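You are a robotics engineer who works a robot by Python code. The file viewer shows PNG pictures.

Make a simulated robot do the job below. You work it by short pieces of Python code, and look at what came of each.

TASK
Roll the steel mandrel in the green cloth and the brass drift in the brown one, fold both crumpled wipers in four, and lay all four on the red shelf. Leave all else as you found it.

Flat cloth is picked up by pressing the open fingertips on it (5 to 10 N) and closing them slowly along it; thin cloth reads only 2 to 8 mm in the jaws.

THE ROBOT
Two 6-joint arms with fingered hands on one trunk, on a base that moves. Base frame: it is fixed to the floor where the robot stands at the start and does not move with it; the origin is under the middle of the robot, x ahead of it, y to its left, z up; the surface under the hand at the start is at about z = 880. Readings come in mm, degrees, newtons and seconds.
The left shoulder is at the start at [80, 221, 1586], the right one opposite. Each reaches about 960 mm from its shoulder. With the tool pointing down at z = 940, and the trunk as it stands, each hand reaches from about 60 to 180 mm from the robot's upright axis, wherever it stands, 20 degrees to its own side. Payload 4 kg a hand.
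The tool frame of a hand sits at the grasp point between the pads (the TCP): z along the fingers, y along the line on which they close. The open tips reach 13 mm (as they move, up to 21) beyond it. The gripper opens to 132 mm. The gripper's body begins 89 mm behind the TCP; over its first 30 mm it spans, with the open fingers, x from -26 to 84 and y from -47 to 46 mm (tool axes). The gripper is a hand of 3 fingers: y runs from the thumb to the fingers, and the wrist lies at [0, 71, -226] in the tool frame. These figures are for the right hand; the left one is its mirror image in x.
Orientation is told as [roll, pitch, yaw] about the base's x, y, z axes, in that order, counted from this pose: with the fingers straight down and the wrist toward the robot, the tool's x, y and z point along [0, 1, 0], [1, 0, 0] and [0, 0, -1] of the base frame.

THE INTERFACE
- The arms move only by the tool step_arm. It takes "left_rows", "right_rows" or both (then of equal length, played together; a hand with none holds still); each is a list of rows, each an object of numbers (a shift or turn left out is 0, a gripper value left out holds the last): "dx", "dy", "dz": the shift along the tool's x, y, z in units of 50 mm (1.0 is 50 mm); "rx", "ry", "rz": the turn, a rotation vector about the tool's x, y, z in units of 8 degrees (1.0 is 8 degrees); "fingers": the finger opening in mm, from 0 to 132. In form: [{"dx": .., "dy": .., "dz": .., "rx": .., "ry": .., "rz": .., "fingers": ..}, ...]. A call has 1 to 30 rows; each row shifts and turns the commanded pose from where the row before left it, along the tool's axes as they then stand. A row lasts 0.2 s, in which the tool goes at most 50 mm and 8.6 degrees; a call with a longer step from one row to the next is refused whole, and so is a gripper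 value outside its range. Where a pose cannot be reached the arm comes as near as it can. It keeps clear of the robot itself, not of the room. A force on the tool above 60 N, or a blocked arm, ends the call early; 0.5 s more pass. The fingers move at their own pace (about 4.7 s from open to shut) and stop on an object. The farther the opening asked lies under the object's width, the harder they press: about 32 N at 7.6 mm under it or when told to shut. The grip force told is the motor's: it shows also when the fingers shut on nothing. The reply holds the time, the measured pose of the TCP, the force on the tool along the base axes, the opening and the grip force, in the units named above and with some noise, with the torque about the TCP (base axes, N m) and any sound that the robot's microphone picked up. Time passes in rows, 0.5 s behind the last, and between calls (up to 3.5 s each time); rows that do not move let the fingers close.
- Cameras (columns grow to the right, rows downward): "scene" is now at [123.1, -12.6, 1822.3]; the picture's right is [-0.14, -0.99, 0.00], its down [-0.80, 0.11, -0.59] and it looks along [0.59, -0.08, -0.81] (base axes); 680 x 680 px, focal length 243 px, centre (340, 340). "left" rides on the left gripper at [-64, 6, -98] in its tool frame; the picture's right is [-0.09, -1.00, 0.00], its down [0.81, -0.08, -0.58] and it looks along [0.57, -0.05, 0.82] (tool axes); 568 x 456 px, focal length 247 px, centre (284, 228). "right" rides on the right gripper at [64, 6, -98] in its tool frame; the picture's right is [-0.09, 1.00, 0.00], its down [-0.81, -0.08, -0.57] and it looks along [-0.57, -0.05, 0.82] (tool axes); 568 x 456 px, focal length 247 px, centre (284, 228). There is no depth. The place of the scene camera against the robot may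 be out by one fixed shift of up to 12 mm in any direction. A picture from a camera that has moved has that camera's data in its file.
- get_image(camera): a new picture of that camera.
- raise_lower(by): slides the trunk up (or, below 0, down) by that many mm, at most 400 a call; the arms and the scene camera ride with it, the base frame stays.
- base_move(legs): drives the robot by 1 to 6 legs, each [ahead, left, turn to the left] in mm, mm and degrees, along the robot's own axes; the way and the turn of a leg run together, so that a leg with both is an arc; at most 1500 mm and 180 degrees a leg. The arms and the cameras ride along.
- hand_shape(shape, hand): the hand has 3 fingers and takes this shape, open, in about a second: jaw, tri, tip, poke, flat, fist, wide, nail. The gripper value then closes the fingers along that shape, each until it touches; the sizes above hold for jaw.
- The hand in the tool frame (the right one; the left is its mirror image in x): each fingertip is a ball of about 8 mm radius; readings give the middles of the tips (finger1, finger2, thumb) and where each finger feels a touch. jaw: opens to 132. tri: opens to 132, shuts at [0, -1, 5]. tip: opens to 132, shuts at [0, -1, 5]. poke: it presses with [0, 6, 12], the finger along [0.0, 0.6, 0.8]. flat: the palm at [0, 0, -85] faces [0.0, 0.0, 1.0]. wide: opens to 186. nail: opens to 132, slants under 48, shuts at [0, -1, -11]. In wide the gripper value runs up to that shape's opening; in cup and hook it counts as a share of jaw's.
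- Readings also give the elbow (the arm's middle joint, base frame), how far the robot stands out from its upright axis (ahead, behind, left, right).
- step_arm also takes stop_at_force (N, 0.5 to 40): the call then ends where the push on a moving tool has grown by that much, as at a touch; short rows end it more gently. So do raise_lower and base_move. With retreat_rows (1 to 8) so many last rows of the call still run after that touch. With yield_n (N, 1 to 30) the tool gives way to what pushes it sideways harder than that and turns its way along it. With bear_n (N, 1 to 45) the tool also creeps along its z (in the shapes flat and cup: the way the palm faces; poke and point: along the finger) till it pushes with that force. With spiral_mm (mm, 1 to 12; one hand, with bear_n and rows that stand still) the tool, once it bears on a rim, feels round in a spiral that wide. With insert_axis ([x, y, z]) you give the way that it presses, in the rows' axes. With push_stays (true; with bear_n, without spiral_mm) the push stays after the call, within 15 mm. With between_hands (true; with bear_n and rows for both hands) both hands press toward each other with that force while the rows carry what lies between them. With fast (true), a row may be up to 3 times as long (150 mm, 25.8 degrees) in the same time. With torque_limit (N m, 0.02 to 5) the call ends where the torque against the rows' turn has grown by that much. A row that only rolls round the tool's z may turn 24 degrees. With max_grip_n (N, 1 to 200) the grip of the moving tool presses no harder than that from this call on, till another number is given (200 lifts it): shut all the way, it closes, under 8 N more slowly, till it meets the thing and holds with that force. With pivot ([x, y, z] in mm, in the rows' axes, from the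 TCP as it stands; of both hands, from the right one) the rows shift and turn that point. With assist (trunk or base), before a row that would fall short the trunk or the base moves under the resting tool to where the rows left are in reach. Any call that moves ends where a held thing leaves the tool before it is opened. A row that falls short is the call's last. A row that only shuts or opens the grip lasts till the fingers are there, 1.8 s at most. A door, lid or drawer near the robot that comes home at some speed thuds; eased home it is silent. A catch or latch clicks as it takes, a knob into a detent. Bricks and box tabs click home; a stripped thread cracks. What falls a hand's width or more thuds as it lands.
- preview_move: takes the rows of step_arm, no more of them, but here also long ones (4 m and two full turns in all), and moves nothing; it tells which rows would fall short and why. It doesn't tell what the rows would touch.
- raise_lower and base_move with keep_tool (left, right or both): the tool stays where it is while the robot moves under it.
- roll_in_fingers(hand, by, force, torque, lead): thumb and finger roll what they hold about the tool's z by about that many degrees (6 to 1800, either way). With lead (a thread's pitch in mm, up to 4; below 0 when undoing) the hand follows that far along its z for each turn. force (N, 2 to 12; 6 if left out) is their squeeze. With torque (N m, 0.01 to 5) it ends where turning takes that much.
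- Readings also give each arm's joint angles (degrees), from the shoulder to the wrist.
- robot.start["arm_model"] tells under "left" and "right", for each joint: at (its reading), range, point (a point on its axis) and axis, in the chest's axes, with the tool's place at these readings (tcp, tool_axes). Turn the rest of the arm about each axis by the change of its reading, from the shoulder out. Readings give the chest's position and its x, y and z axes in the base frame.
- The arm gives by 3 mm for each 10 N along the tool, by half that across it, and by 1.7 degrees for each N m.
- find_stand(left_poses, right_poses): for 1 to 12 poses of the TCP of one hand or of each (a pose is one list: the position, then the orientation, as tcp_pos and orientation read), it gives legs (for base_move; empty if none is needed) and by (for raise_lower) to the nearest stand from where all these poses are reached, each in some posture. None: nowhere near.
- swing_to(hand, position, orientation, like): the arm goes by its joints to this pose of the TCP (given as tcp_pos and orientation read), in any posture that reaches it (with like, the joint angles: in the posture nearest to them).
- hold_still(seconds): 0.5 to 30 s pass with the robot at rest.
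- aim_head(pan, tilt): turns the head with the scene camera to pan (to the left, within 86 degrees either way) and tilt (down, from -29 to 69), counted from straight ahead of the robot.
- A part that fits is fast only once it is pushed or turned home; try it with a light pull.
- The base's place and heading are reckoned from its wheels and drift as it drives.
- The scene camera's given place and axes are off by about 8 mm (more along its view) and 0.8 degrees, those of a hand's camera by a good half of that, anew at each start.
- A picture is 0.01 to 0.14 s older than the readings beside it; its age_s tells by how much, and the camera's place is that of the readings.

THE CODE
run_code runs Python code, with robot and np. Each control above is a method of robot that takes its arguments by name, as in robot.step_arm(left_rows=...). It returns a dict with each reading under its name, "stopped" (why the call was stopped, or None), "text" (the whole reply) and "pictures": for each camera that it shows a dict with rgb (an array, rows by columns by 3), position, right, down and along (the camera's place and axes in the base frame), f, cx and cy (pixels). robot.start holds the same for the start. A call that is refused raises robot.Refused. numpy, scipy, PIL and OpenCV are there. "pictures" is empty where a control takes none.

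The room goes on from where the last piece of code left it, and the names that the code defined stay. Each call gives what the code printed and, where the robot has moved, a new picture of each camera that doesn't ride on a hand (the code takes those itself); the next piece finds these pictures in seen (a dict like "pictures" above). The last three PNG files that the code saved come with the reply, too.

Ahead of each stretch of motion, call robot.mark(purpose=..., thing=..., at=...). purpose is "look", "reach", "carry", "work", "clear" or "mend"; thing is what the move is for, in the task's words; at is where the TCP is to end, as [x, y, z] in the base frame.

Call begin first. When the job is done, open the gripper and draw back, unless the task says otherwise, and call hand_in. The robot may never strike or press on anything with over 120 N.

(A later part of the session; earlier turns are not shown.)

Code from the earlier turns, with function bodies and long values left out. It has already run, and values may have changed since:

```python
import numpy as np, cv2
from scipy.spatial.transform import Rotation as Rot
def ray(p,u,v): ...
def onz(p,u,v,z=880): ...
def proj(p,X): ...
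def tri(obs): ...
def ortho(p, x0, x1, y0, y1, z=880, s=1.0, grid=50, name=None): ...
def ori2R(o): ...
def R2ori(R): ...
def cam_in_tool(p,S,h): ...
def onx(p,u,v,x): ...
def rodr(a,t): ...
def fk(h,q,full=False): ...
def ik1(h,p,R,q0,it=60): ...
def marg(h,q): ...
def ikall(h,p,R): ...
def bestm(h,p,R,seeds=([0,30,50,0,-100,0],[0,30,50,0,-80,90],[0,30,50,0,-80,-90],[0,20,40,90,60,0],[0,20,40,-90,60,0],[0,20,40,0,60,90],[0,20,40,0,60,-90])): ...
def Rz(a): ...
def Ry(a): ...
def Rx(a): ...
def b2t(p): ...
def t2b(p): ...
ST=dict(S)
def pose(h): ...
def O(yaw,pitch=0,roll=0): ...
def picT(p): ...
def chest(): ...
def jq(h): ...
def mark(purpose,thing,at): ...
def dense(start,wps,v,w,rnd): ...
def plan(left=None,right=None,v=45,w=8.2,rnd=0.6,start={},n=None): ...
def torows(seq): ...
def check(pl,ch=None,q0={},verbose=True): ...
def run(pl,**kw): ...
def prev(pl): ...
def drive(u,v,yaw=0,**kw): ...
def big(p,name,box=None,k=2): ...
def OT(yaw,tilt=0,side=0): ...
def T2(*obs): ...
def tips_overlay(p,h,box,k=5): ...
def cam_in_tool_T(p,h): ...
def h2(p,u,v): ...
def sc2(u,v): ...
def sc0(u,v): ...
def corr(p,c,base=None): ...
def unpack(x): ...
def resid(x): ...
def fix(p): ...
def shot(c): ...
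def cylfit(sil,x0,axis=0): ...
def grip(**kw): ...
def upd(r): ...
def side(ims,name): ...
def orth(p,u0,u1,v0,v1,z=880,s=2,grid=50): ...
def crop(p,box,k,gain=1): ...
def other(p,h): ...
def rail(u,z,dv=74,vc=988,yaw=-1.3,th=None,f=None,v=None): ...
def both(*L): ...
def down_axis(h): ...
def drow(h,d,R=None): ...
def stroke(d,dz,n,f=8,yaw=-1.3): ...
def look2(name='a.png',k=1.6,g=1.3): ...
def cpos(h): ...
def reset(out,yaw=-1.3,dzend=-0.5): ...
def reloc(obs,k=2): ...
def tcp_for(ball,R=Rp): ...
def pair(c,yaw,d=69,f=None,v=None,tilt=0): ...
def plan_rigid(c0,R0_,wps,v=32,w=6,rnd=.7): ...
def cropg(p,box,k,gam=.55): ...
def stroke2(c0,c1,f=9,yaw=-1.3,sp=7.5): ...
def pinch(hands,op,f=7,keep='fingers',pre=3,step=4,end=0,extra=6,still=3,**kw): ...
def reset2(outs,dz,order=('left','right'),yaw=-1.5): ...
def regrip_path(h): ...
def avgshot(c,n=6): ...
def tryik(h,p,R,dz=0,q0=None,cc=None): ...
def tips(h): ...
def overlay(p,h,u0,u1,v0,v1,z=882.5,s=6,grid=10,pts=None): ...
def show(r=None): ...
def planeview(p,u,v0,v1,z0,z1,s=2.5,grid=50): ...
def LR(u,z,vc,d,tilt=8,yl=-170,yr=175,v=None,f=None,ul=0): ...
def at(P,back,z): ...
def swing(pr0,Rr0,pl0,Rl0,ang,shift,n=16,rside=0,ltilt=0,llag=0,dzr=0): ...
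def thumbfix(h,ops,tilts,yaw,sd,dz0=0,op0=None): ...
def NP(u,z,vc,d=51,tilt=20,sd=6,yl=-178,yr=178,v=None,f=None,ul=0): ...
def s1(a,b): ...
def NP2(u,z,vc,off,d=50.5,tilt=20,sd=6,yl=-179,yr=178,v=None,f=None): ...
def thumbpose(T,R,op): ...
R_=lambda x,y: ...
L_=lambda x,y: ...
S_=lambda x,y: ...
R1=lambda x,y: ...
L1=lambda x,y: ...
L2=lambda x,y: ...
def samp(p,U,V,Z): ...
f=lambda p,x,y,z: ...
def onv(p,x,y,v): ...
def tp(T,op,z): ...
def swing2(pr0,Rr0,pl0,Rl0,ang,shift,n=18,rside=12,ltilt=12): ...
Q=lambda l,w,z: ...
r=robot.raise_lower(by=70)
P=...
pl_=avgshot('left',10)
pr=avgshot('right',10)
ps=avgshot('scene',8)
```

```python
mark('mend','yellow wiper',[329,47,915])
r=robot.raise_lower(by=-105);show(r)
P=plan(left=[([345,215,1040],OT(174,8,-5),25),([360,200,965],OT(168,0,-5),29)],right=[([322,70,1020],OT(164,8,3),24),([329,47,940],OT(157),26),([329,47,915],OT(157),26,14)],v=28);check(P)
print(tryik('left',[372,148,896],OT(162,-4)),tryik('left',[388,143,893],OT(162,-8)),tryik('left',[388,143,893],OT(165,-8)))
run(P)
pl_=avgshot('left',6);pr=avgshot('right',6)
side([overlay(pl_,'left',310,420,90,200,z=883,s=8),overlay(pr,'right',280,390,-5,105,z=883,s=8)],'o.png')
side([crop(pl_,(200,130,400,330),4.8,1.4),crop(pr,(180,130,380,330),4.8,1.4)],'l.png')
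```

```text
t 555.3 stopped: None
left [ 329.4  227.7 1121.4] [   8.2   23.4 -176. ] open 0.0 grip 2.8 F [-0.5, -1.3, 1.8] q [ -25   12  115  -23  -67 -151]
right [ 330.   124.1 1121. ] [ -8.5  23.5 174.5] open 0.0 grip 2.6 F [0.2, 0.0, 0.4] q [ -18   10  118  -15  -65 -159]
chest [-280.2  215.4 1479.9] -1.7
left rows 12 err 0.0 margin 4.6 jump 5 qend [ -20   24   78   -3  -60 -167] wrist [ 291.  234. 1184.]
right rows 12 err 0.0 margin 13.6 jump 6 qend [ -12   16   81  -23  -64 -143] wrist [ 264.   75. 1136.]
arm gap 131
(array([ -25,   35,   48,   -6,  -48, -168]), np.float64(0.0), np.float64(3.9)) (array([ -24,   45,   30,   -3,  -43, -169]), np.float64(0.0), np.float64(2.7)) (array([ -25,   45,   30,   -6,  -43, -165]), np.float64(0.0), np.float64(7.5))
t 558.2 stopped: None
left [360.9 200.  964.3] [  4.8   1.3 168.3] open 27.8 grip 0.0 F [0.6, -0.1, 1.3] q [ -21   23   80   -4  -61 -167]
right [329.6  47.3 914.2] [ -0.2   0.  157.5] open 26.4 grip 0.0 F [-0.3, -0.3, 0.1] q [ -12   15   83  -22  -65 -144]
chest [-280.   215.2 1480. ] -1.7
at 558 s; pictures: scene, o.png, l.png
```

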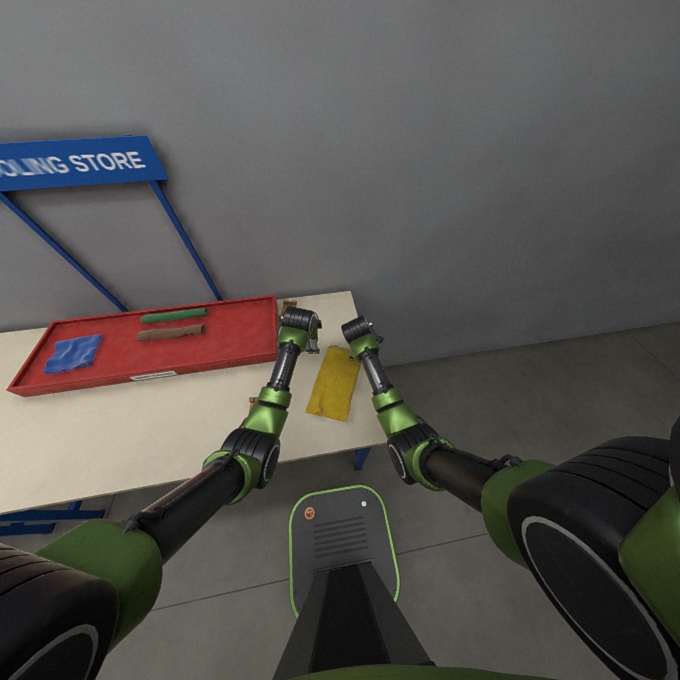

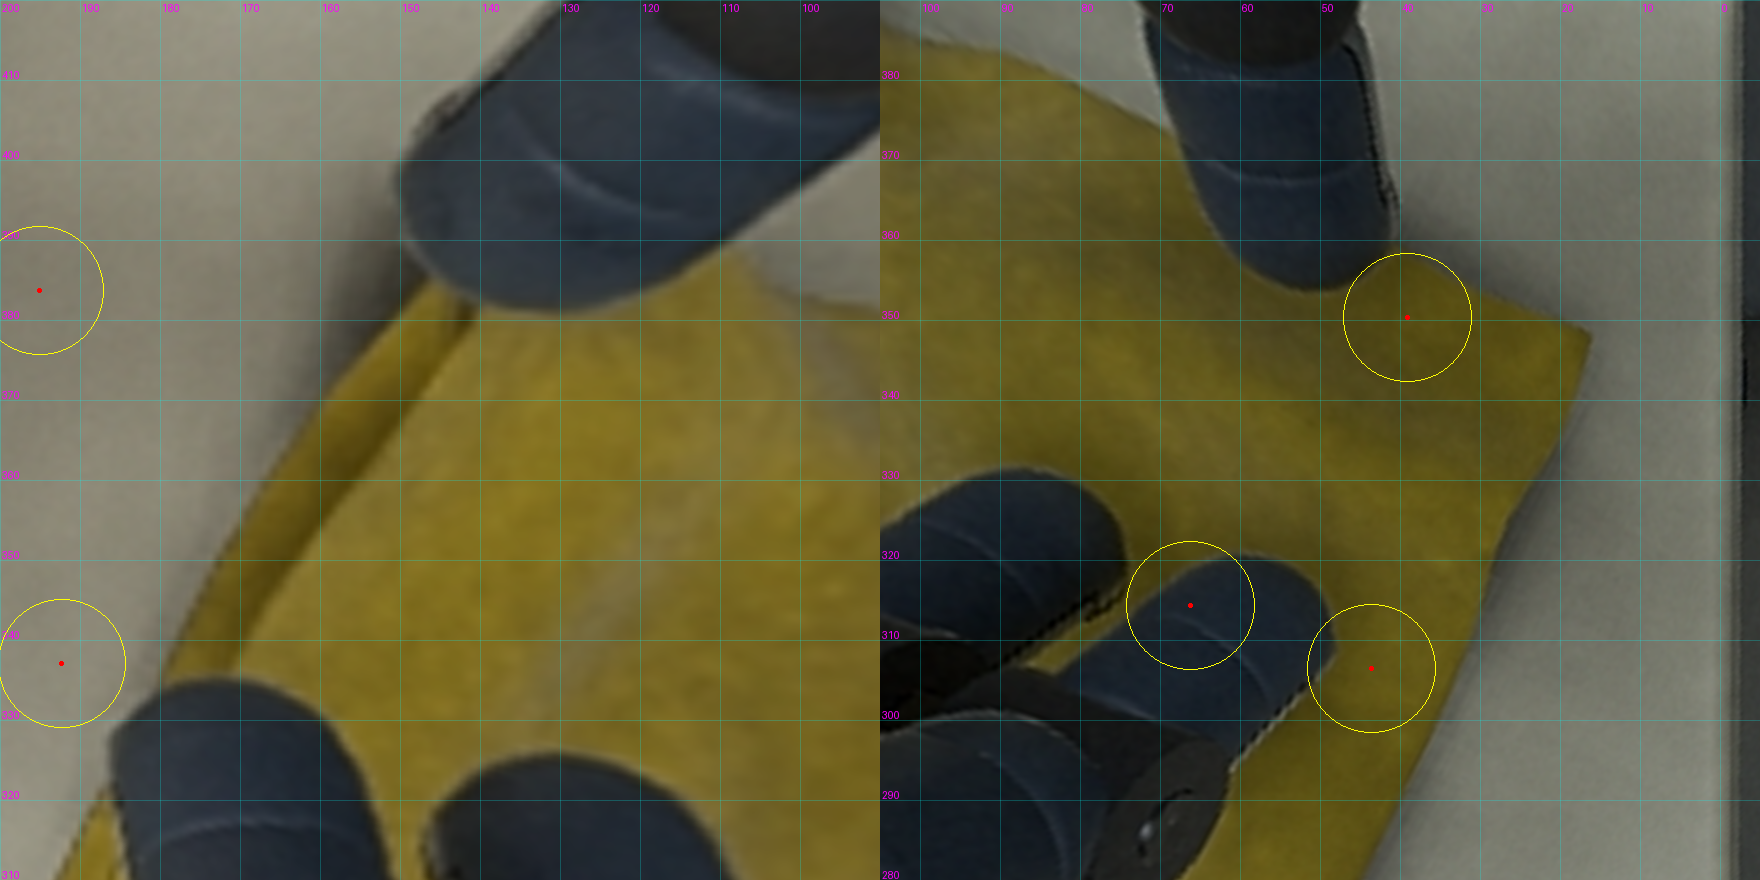

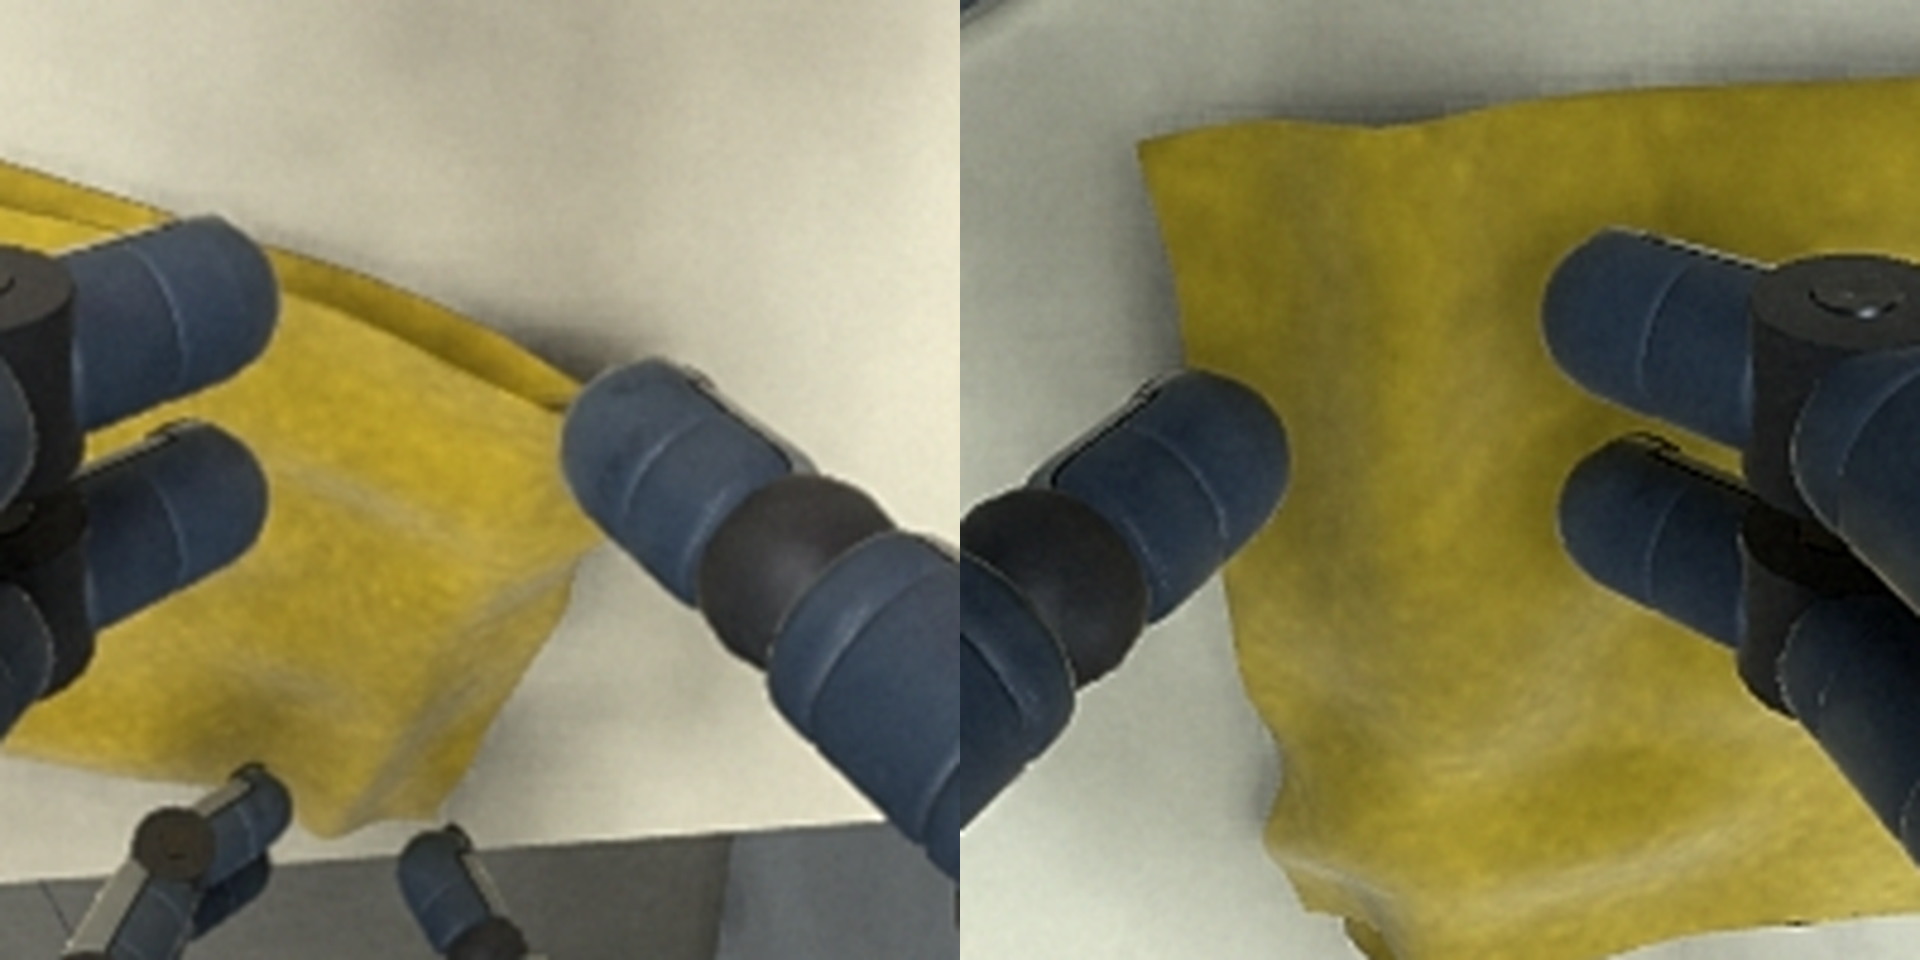

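```python
mark('mend','yellow wiper',[342,40,893])
P=plan(right=[([329,45,899.5],OT(157,-1.5),26)],v=9);run(P)
pinch(['right'],26,f=8,keep='thumb',pre=3,still=6,step=3.3,extra=4)
p,R=pose('right')
R2=Rot.from_rotvec(-R[:,1]*np.radians(15)).as_matrix()@OT(159)
P=plan(right=[(p+[0,0,5.5],R2,None)],left=[([352,178,945],OT(166,0,-2),31)],n=5);check(P);run(P)
pl_=avgshot('left',8);pr=avgshot('right',6)
overlay(pl_,'left',290,420,90,210,z=883,s=8).save('o.png')
side([crop(pl_,(200,130,400,330),4.8,1.4),crop(pr,(180,160,380,360),4.8,1.4)],'l.png')
```

```text
t 559.4 stopped: None
left [360.9 200.  964.4] [  4.8   1.4 168.3] open 27.8 grip 0.1 F [0.5, -0.4, 1.4] q [ -21   23   80   -4  -61 -167]
right [329.2  45.  900.4] [  0.6  -1.3 156.9] open 26.7 grip 0.0 F [0.4, 0.0, -0.4] q [ -11   16   80  -23  -64 -143]
chest [-279.9  215.2 1480. ] -1.7
t 563.4 stopped: None
left [360.5 200.3 964.7] [  4.8   1.4 168.3] open 27.9 grip 0.1 F [0.2, -0.7, 0.7] q [ -21   23   80   -4  -61 -167]
right [343.7  38.7 892.4] [  0.6  -1.4 156.9] open 13.7 grip 31.9 F [-1.7, 1.1, 8.5] q [ -10   19   75  -22  -62 -144]
chest [-281.4  215.7 1480. ] -1.7
right tips [[12.3, 10.8, 3.1], [-11.7, 8.3, 1.5], [-0.5, -7.1, -0.1]] touch None
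left rows 5 err 0.0 margin 4.9 jump 2 qend [ -24   25   73   -7  -58 -166] wrist [ 284.  203. 1165.]
right rows 5 err 0.0 margin 22.9 jump 7 qend [  -4   14   80   -6  -51 -149] wrist [ 255.   11. 1110.]
arm gap 161
t 565.0 stopped: None
left [352.1 177.6 944.6] [  2.    0.4 165.9] open 30.2 grip 0.1 F [0.0, -0.2, 1.3] q [ -24   24   75   -7  -59 -166]
right [344.4  37.7 895.7] [-14.8   0.5 158.5] open 13.0 grip 31.8 F [0.1, -0.1, 2.0] q [  -4   13   82   -6  -53 -149]
chest [-280.5  215.1 1480. ] -1.7
at 565 s; pictures: scene, o.png, l.png
```

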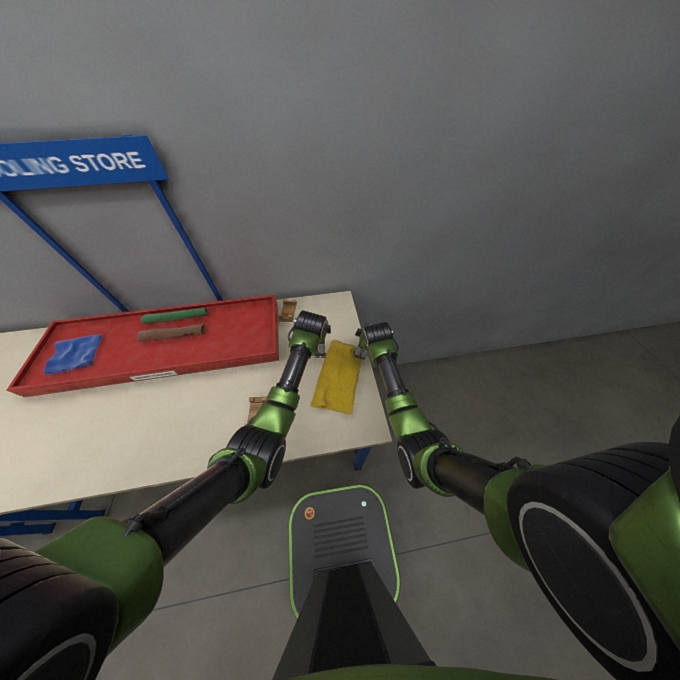

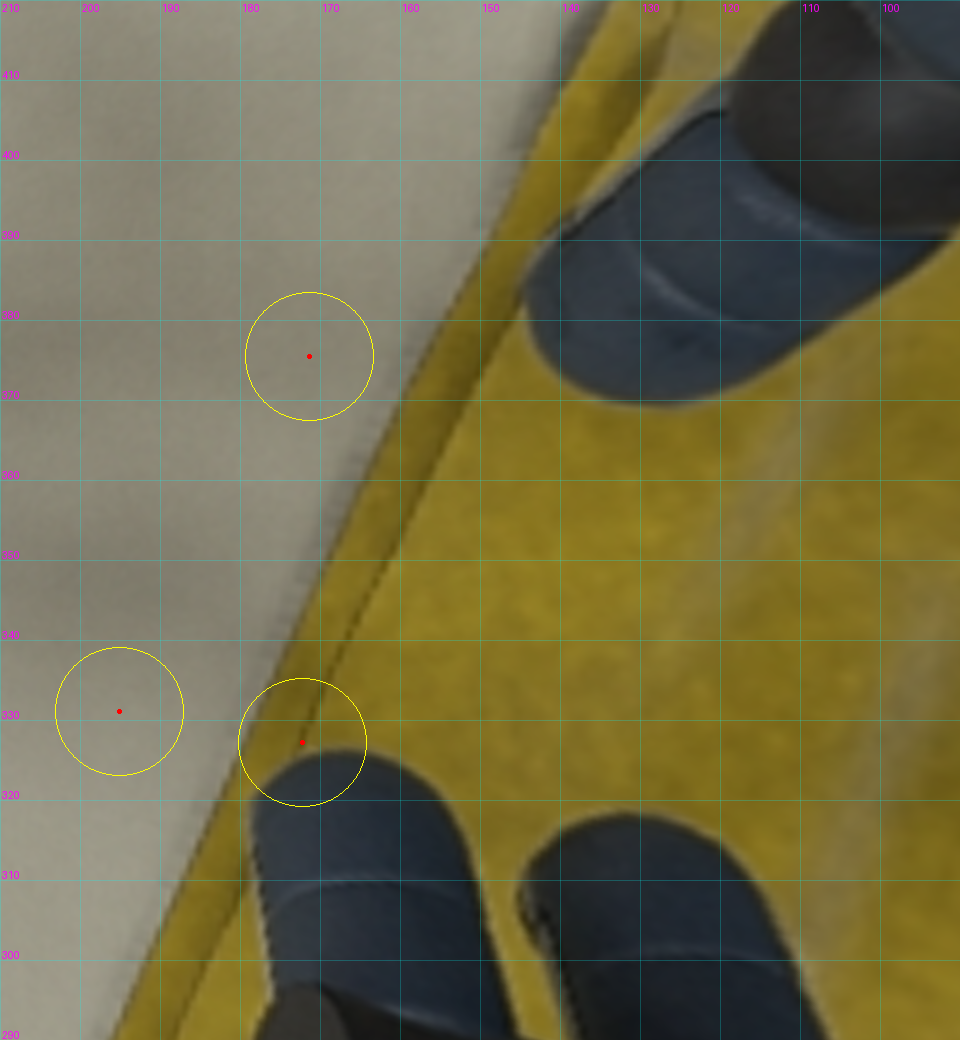

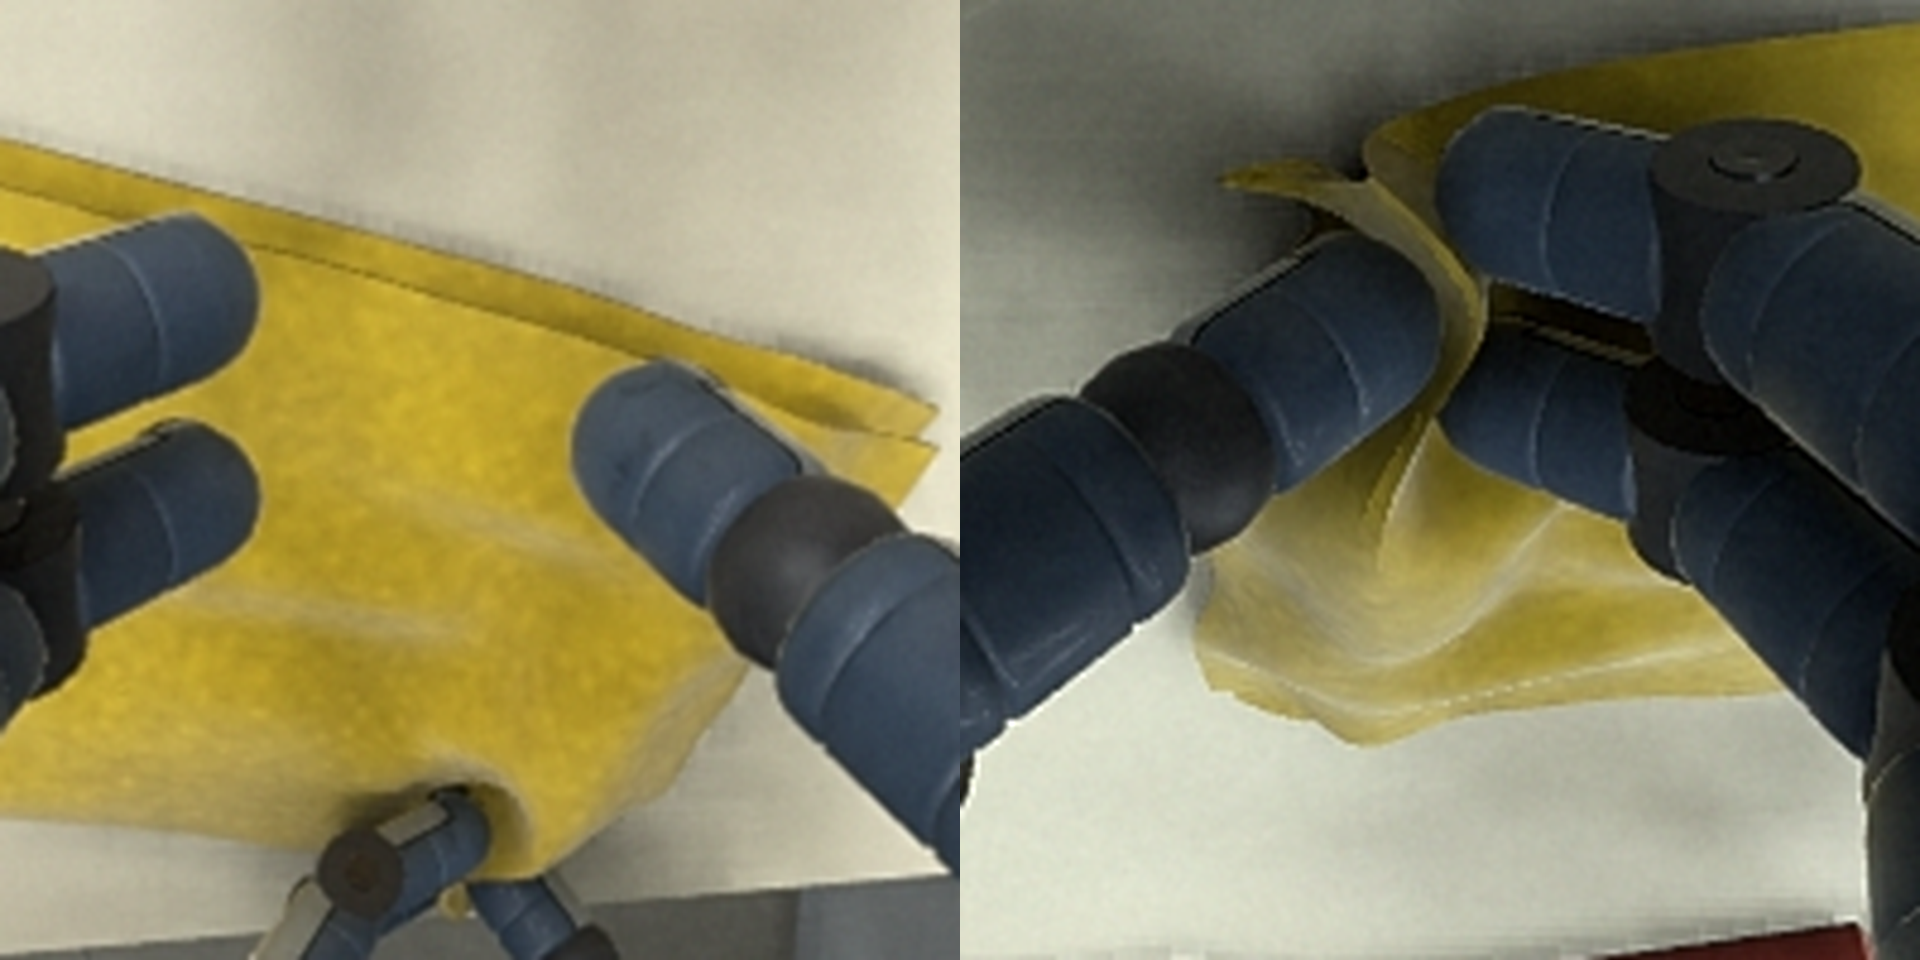

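```python
overlay(pl_,'left',350,460,70,180,z=883,s=9,grid=10).save('o.png')
for dz in (-90,-130,-160):
    print(dz,[tryik('left',p,OT(y,t),dz) for p,y,t in(([412,128,896],161,-3.6),([430,122,892],161,-8),([430,122,892],165,-8))],tryik('right',*pose('right'),dz))
```

```text
-90 [(array([ -25,   43,   50,   -4,  -56, -170]), np.float64(0.0), np.float64(1.5)), (array([ -24,   55,   27,   -2,  -50, -171]), np.float64(0.0), np.float64(0.7)), (array([ -25,   55,   27,   -6,  -50, -165]), np.float64(0.0), np.float64(6.5))] (array([  -4,   15,   93,   -5,  -66, -151]), np.float64(0.0), np.float64(21.4))
-130 [(array([ -25,   43,   57,   -4,  -63, -171]), np.float64(0.0), np.float64(0.9)), (array([ -24,   52,   40,   -2,  -59, -172]), np.float64(0.0), np.float64(0.3)), (array([ -25,   52,   39,   -5,  -59, -167]), np.float64(0.0), np.float64(5.4))] (array([  -4,   16,   98,   -5,  -72, -151]), np.float64(0.0), np.float64(20.8))
-160 [(array([ -25,   43,   60,   -4,  -68, -171]), np.float64(0.0), np.float64(0.6)), (array([ -24,   52,   45,   -2,  -64, -172]), np.float64(0.0), np.float64(0.1)), (array([ -25,   52,   45,   -5,  -65, -167]), np.float64(0.0), np.float64(4.9))] (array([  -4,   18,  101,   -5,  -77, -152]), np.float64(0.0), np.float64(20.4))
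at 565 s; pictures: o.png
```

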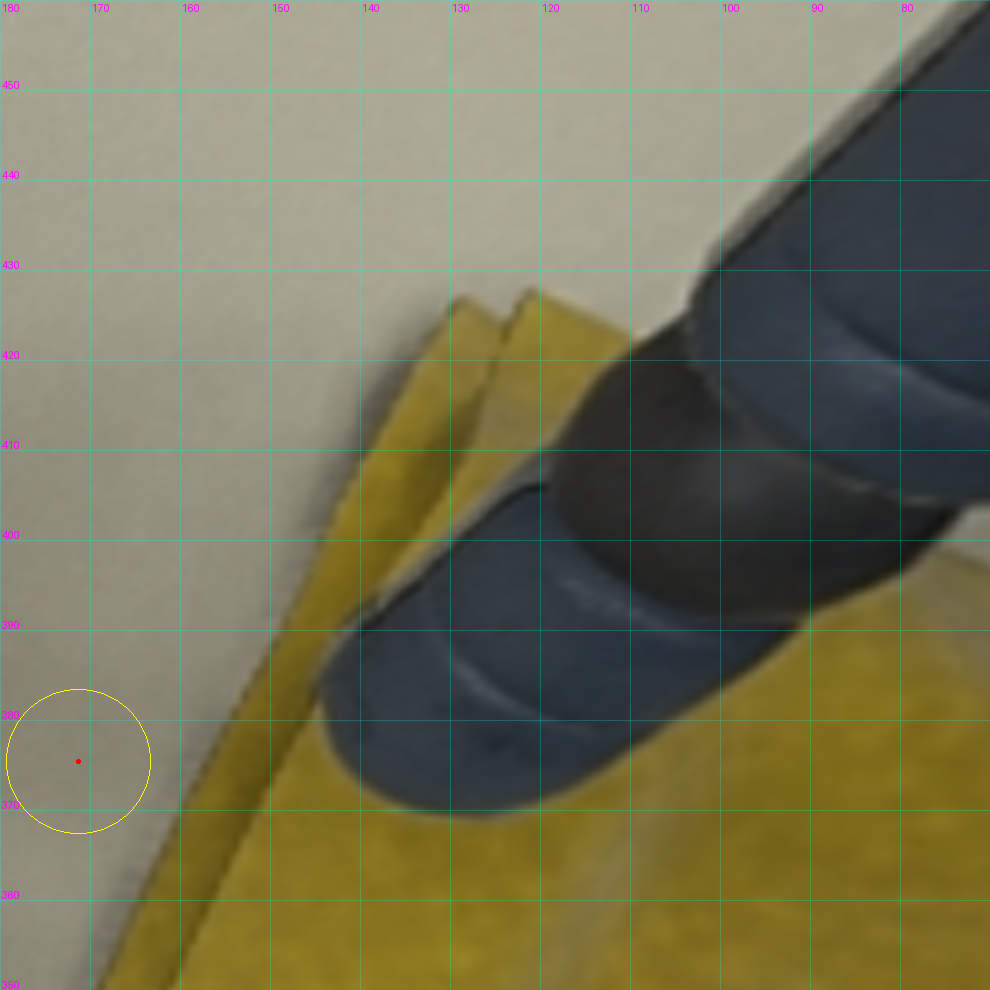

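```python
mark('mend','yellow wiper',[398.5,133,899])
r=robot.raise_lower(by=-115,keep_tool='both');show(r)
Rl=OT(163.5,-2)
P=plan(left=[([394,138,925],Rl,31),([398.3,133.2,912],Rl,31,10),([398.3,133.2,900],Rl,31,6)],v=16);check(P);run(P)
pl_=avgshot('left',8)
side([overlay(pl_,'left',340,450,80,190,z=883,s=8),crop(pl_,(180,130,380,320),4.8,1.5)],'o.png');print(np.round(tips('left'),1))
```

```text
t 567.1 stopped: None
left [352.2 177.6 945. ] [  2.1   0.4 166. ] open 30.2 grip 0.1 F [0.1, -0.6, 1.1] q [ -24   28   89   -6  -76 -168]
right [344.1  37.5 895.7] [-14.8   0.5 158.5] open 12.9 grip 31.7 F [0.2, 0.0, 2.8] q [  -4   15   98   -5  -70 -151]
chest [-280.4  215.1 1368.1] -1.7
left rows 11 err 0.0 margin 3.6 jump 5 qend [ -26   39   62   -7  -63 -168] wrist [ 339.  153. 1123.]
t 569.7 stopped: None
left [398.7 133.3 899.8] [  0.4  -1.9 163.7] open 29.6 grip 0.1 F [-0.4, -0.7, 1.2] q [ -26   38   64   -8  -64 -168]
right [344.1  37.5 895.7] [-14.8   0.5 158.5] open 12.9 grip 32.0 F [0.0, 0.0, 2.8] q [  -4   15   98   -5  -70 -151]
chest [-280.3  214.8 1368.1] -1.7
[[379.8 151.2 894.3]
 [373.4 129.1 894.9]
 [421.6 126.3 895.4]]
at 570 s; pictures: scene, o.png
```

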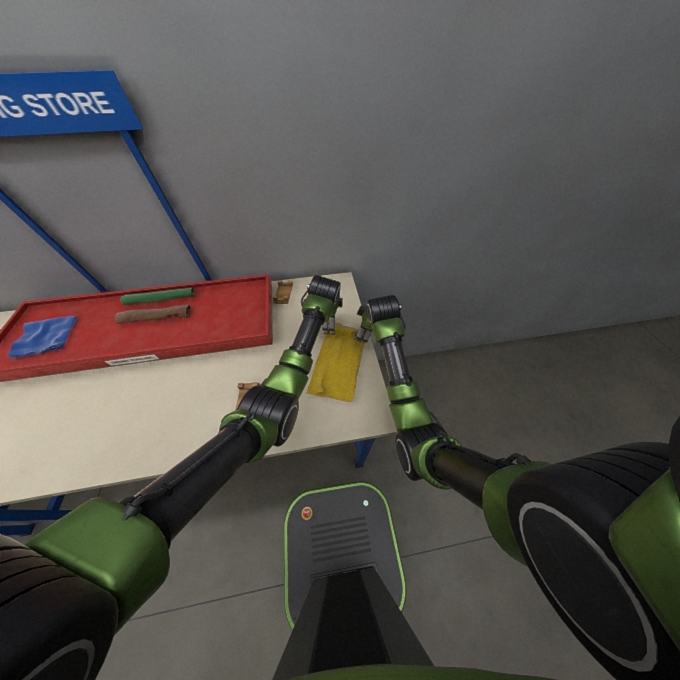

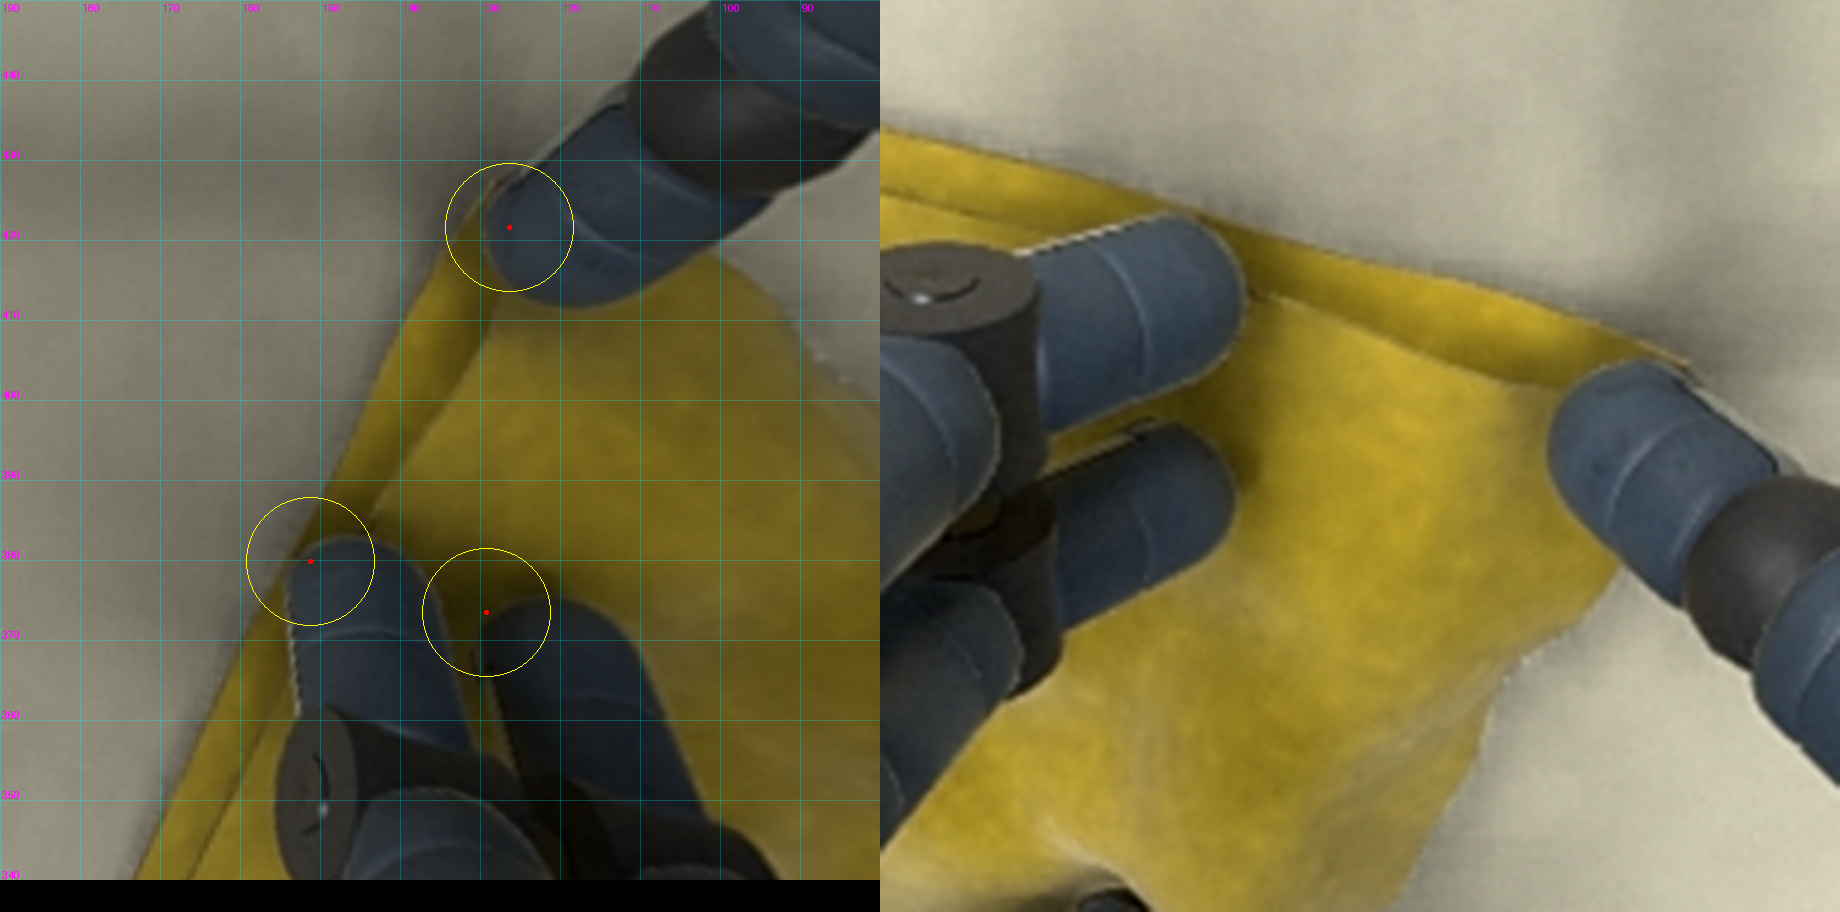

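```python
P=plan(left=[([397.3,132.3,898],OT(164,-3),None)],n=1);run(P)
op0=30
ops=[30]*6+[26.5,23,19.5,16,12.5,9,5.5,2,0,0,0]
tl=[-3.6]*6+list(np.linspace(-4,-8,9))+[-8,-8]
S=thumbfix('left',ops,tl,164,0,dz0=[-1.5,-3]+[-3.5]*15,op0=op0)
check(S)
mark('mend','yellow wiper',S['left'][-1][0])
run(S,bear_n=13);print(ST['left_fingertips'])
pl_=avgshot('left',6);pr=avgshot('right',4)
side([crop(pl_,(170,110,400,340),4.3,1.5),crop(pr,(170,200,400,400),4.3,1.5)],'o.png')
```

```text
t 570.2 stopped: None
left [397.2 132.  897.9] [  0.9  -2.9 163.7] open 29.8 grip 0.0 F [-0.1, -0.1, 1.2] q [ -26   38   63   -7  -65 -168]
right [344.1  37.4 895.6] [-14.8   0.5 158.5] open 12.9 grip 32.0 F [0.0, 0.2, 3.0] q [  -4   15   98   -5  -70 -151]
chest [-280.3  214.8 1368.2] -1.7
left rows 17 err 0.0 margin 4.2 jump 3 qend [ -25   47   47   -4  -61 -168] wrist [ 376.  147. 1122.]
t 573.8 stopped: None
left [411.5 126.9 891.9] [  2.1  -7.8 164. ] open 15.3 grip 31.7 F [-4.1, -0.5, 14.2] q [ -25   46   48   -5  -63 -168]
right [343.3  38.2 895.7] [-14.8   0.5 158.5] open 12.3 grip 32.0 F [1.0, -0.4, 3.6] q [  -4   15   98   -5  -70 -151]
chest [-282.7  215.1 1368.1] -1.7
[[-12.3, 8.9, 1.9], [12.0, 12.0, 3.2], [0.7, -4.8, -2.2]]
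at 574 s; pictures: scene, o.png
```

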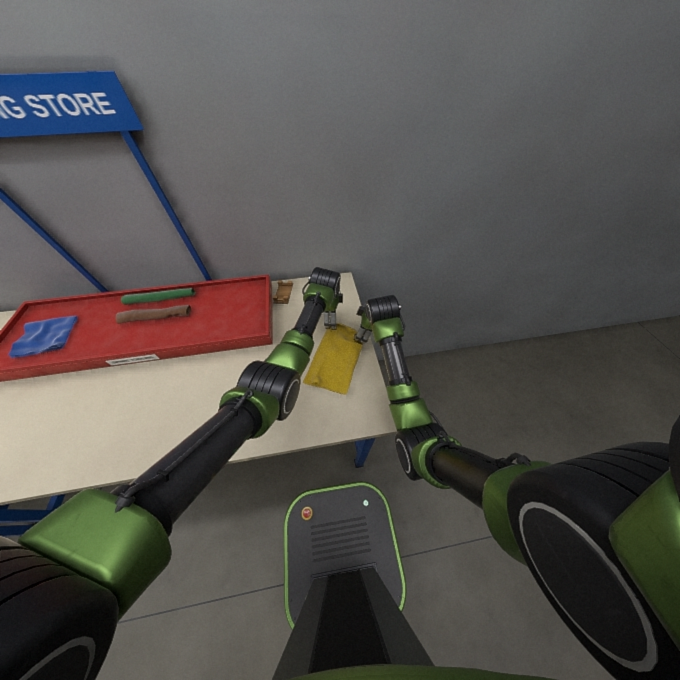

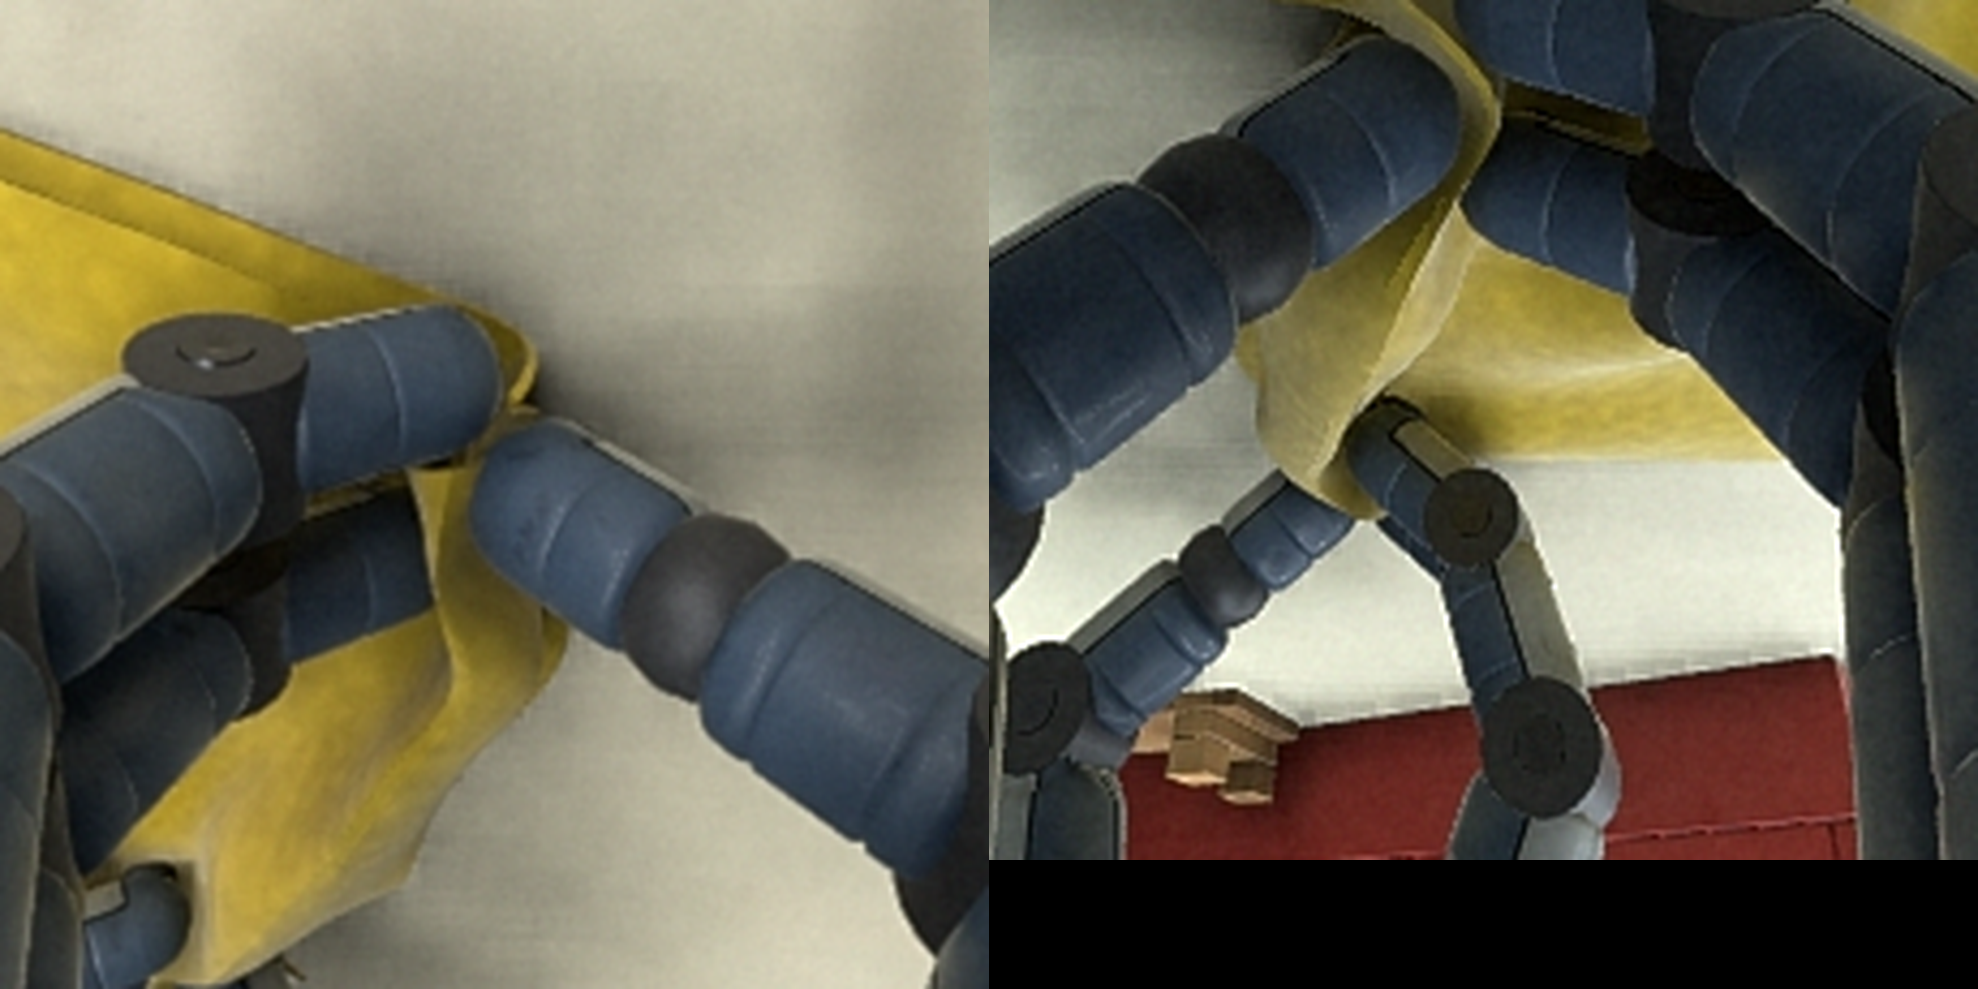

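```python
mark('carry','yellow wiper',[411,127,1108])
r=robot.raise_lower(by=216);show(r)
pl_=avgshot('left',3);pr=avgshot('right',3)
side([crop(pl_,(100,30,420,380),3,1.4),crop(pr,(160,30,480,380),3,1.4)],'o.png')
P=plan(**both(NP(368,1170,120,54,12,8,174,170,ul=16),NP(350,1235,185,55,24,7,-179,178)),v=22)
check(P);print([round(np.linalg.norm(a[0]-b[0])) for a,b in zip(P['left'],P['right'])]);print([x[2] for x in P['left']])
```

```text
t 577.3 stopped: None
left [ 410.6  126.9 1099.6] [  2.   -7.9 164. ] open 10.7 grip 32.7 F [-0.9, -1.4, 0.5] q [ -25   45   49   -5  -63 -167]
right [ 343.8   37.7 1109.1] [-14.8   0.5 158.5] open 11.8 grip 32.2 F [1.4, 1.3, -0.8] q [  -4   15   98   -5  -71 -151]
chest [-279.7  214.6 1580.9] -1.7
left rows 12 err 0.0 margin 4.7 jump 12 qend [ -22   15  112  -21  -66 -154] wrist [ 194.  260. 1406.]
right rows 12 err 0.0 margin 13.2 jump 2 qend [ -18   14  113  -14  -65 -159] wrist [ 194.  111. 1406.]
arm gap 135
[112, 112, 111, 111, 110, 109, 108, 107, 106, 106, 108, 110, 110]
[None, None, None, None, None, None, None, None, None, None, None, None, None]
at 578 s; pictures: scene, o.png
```

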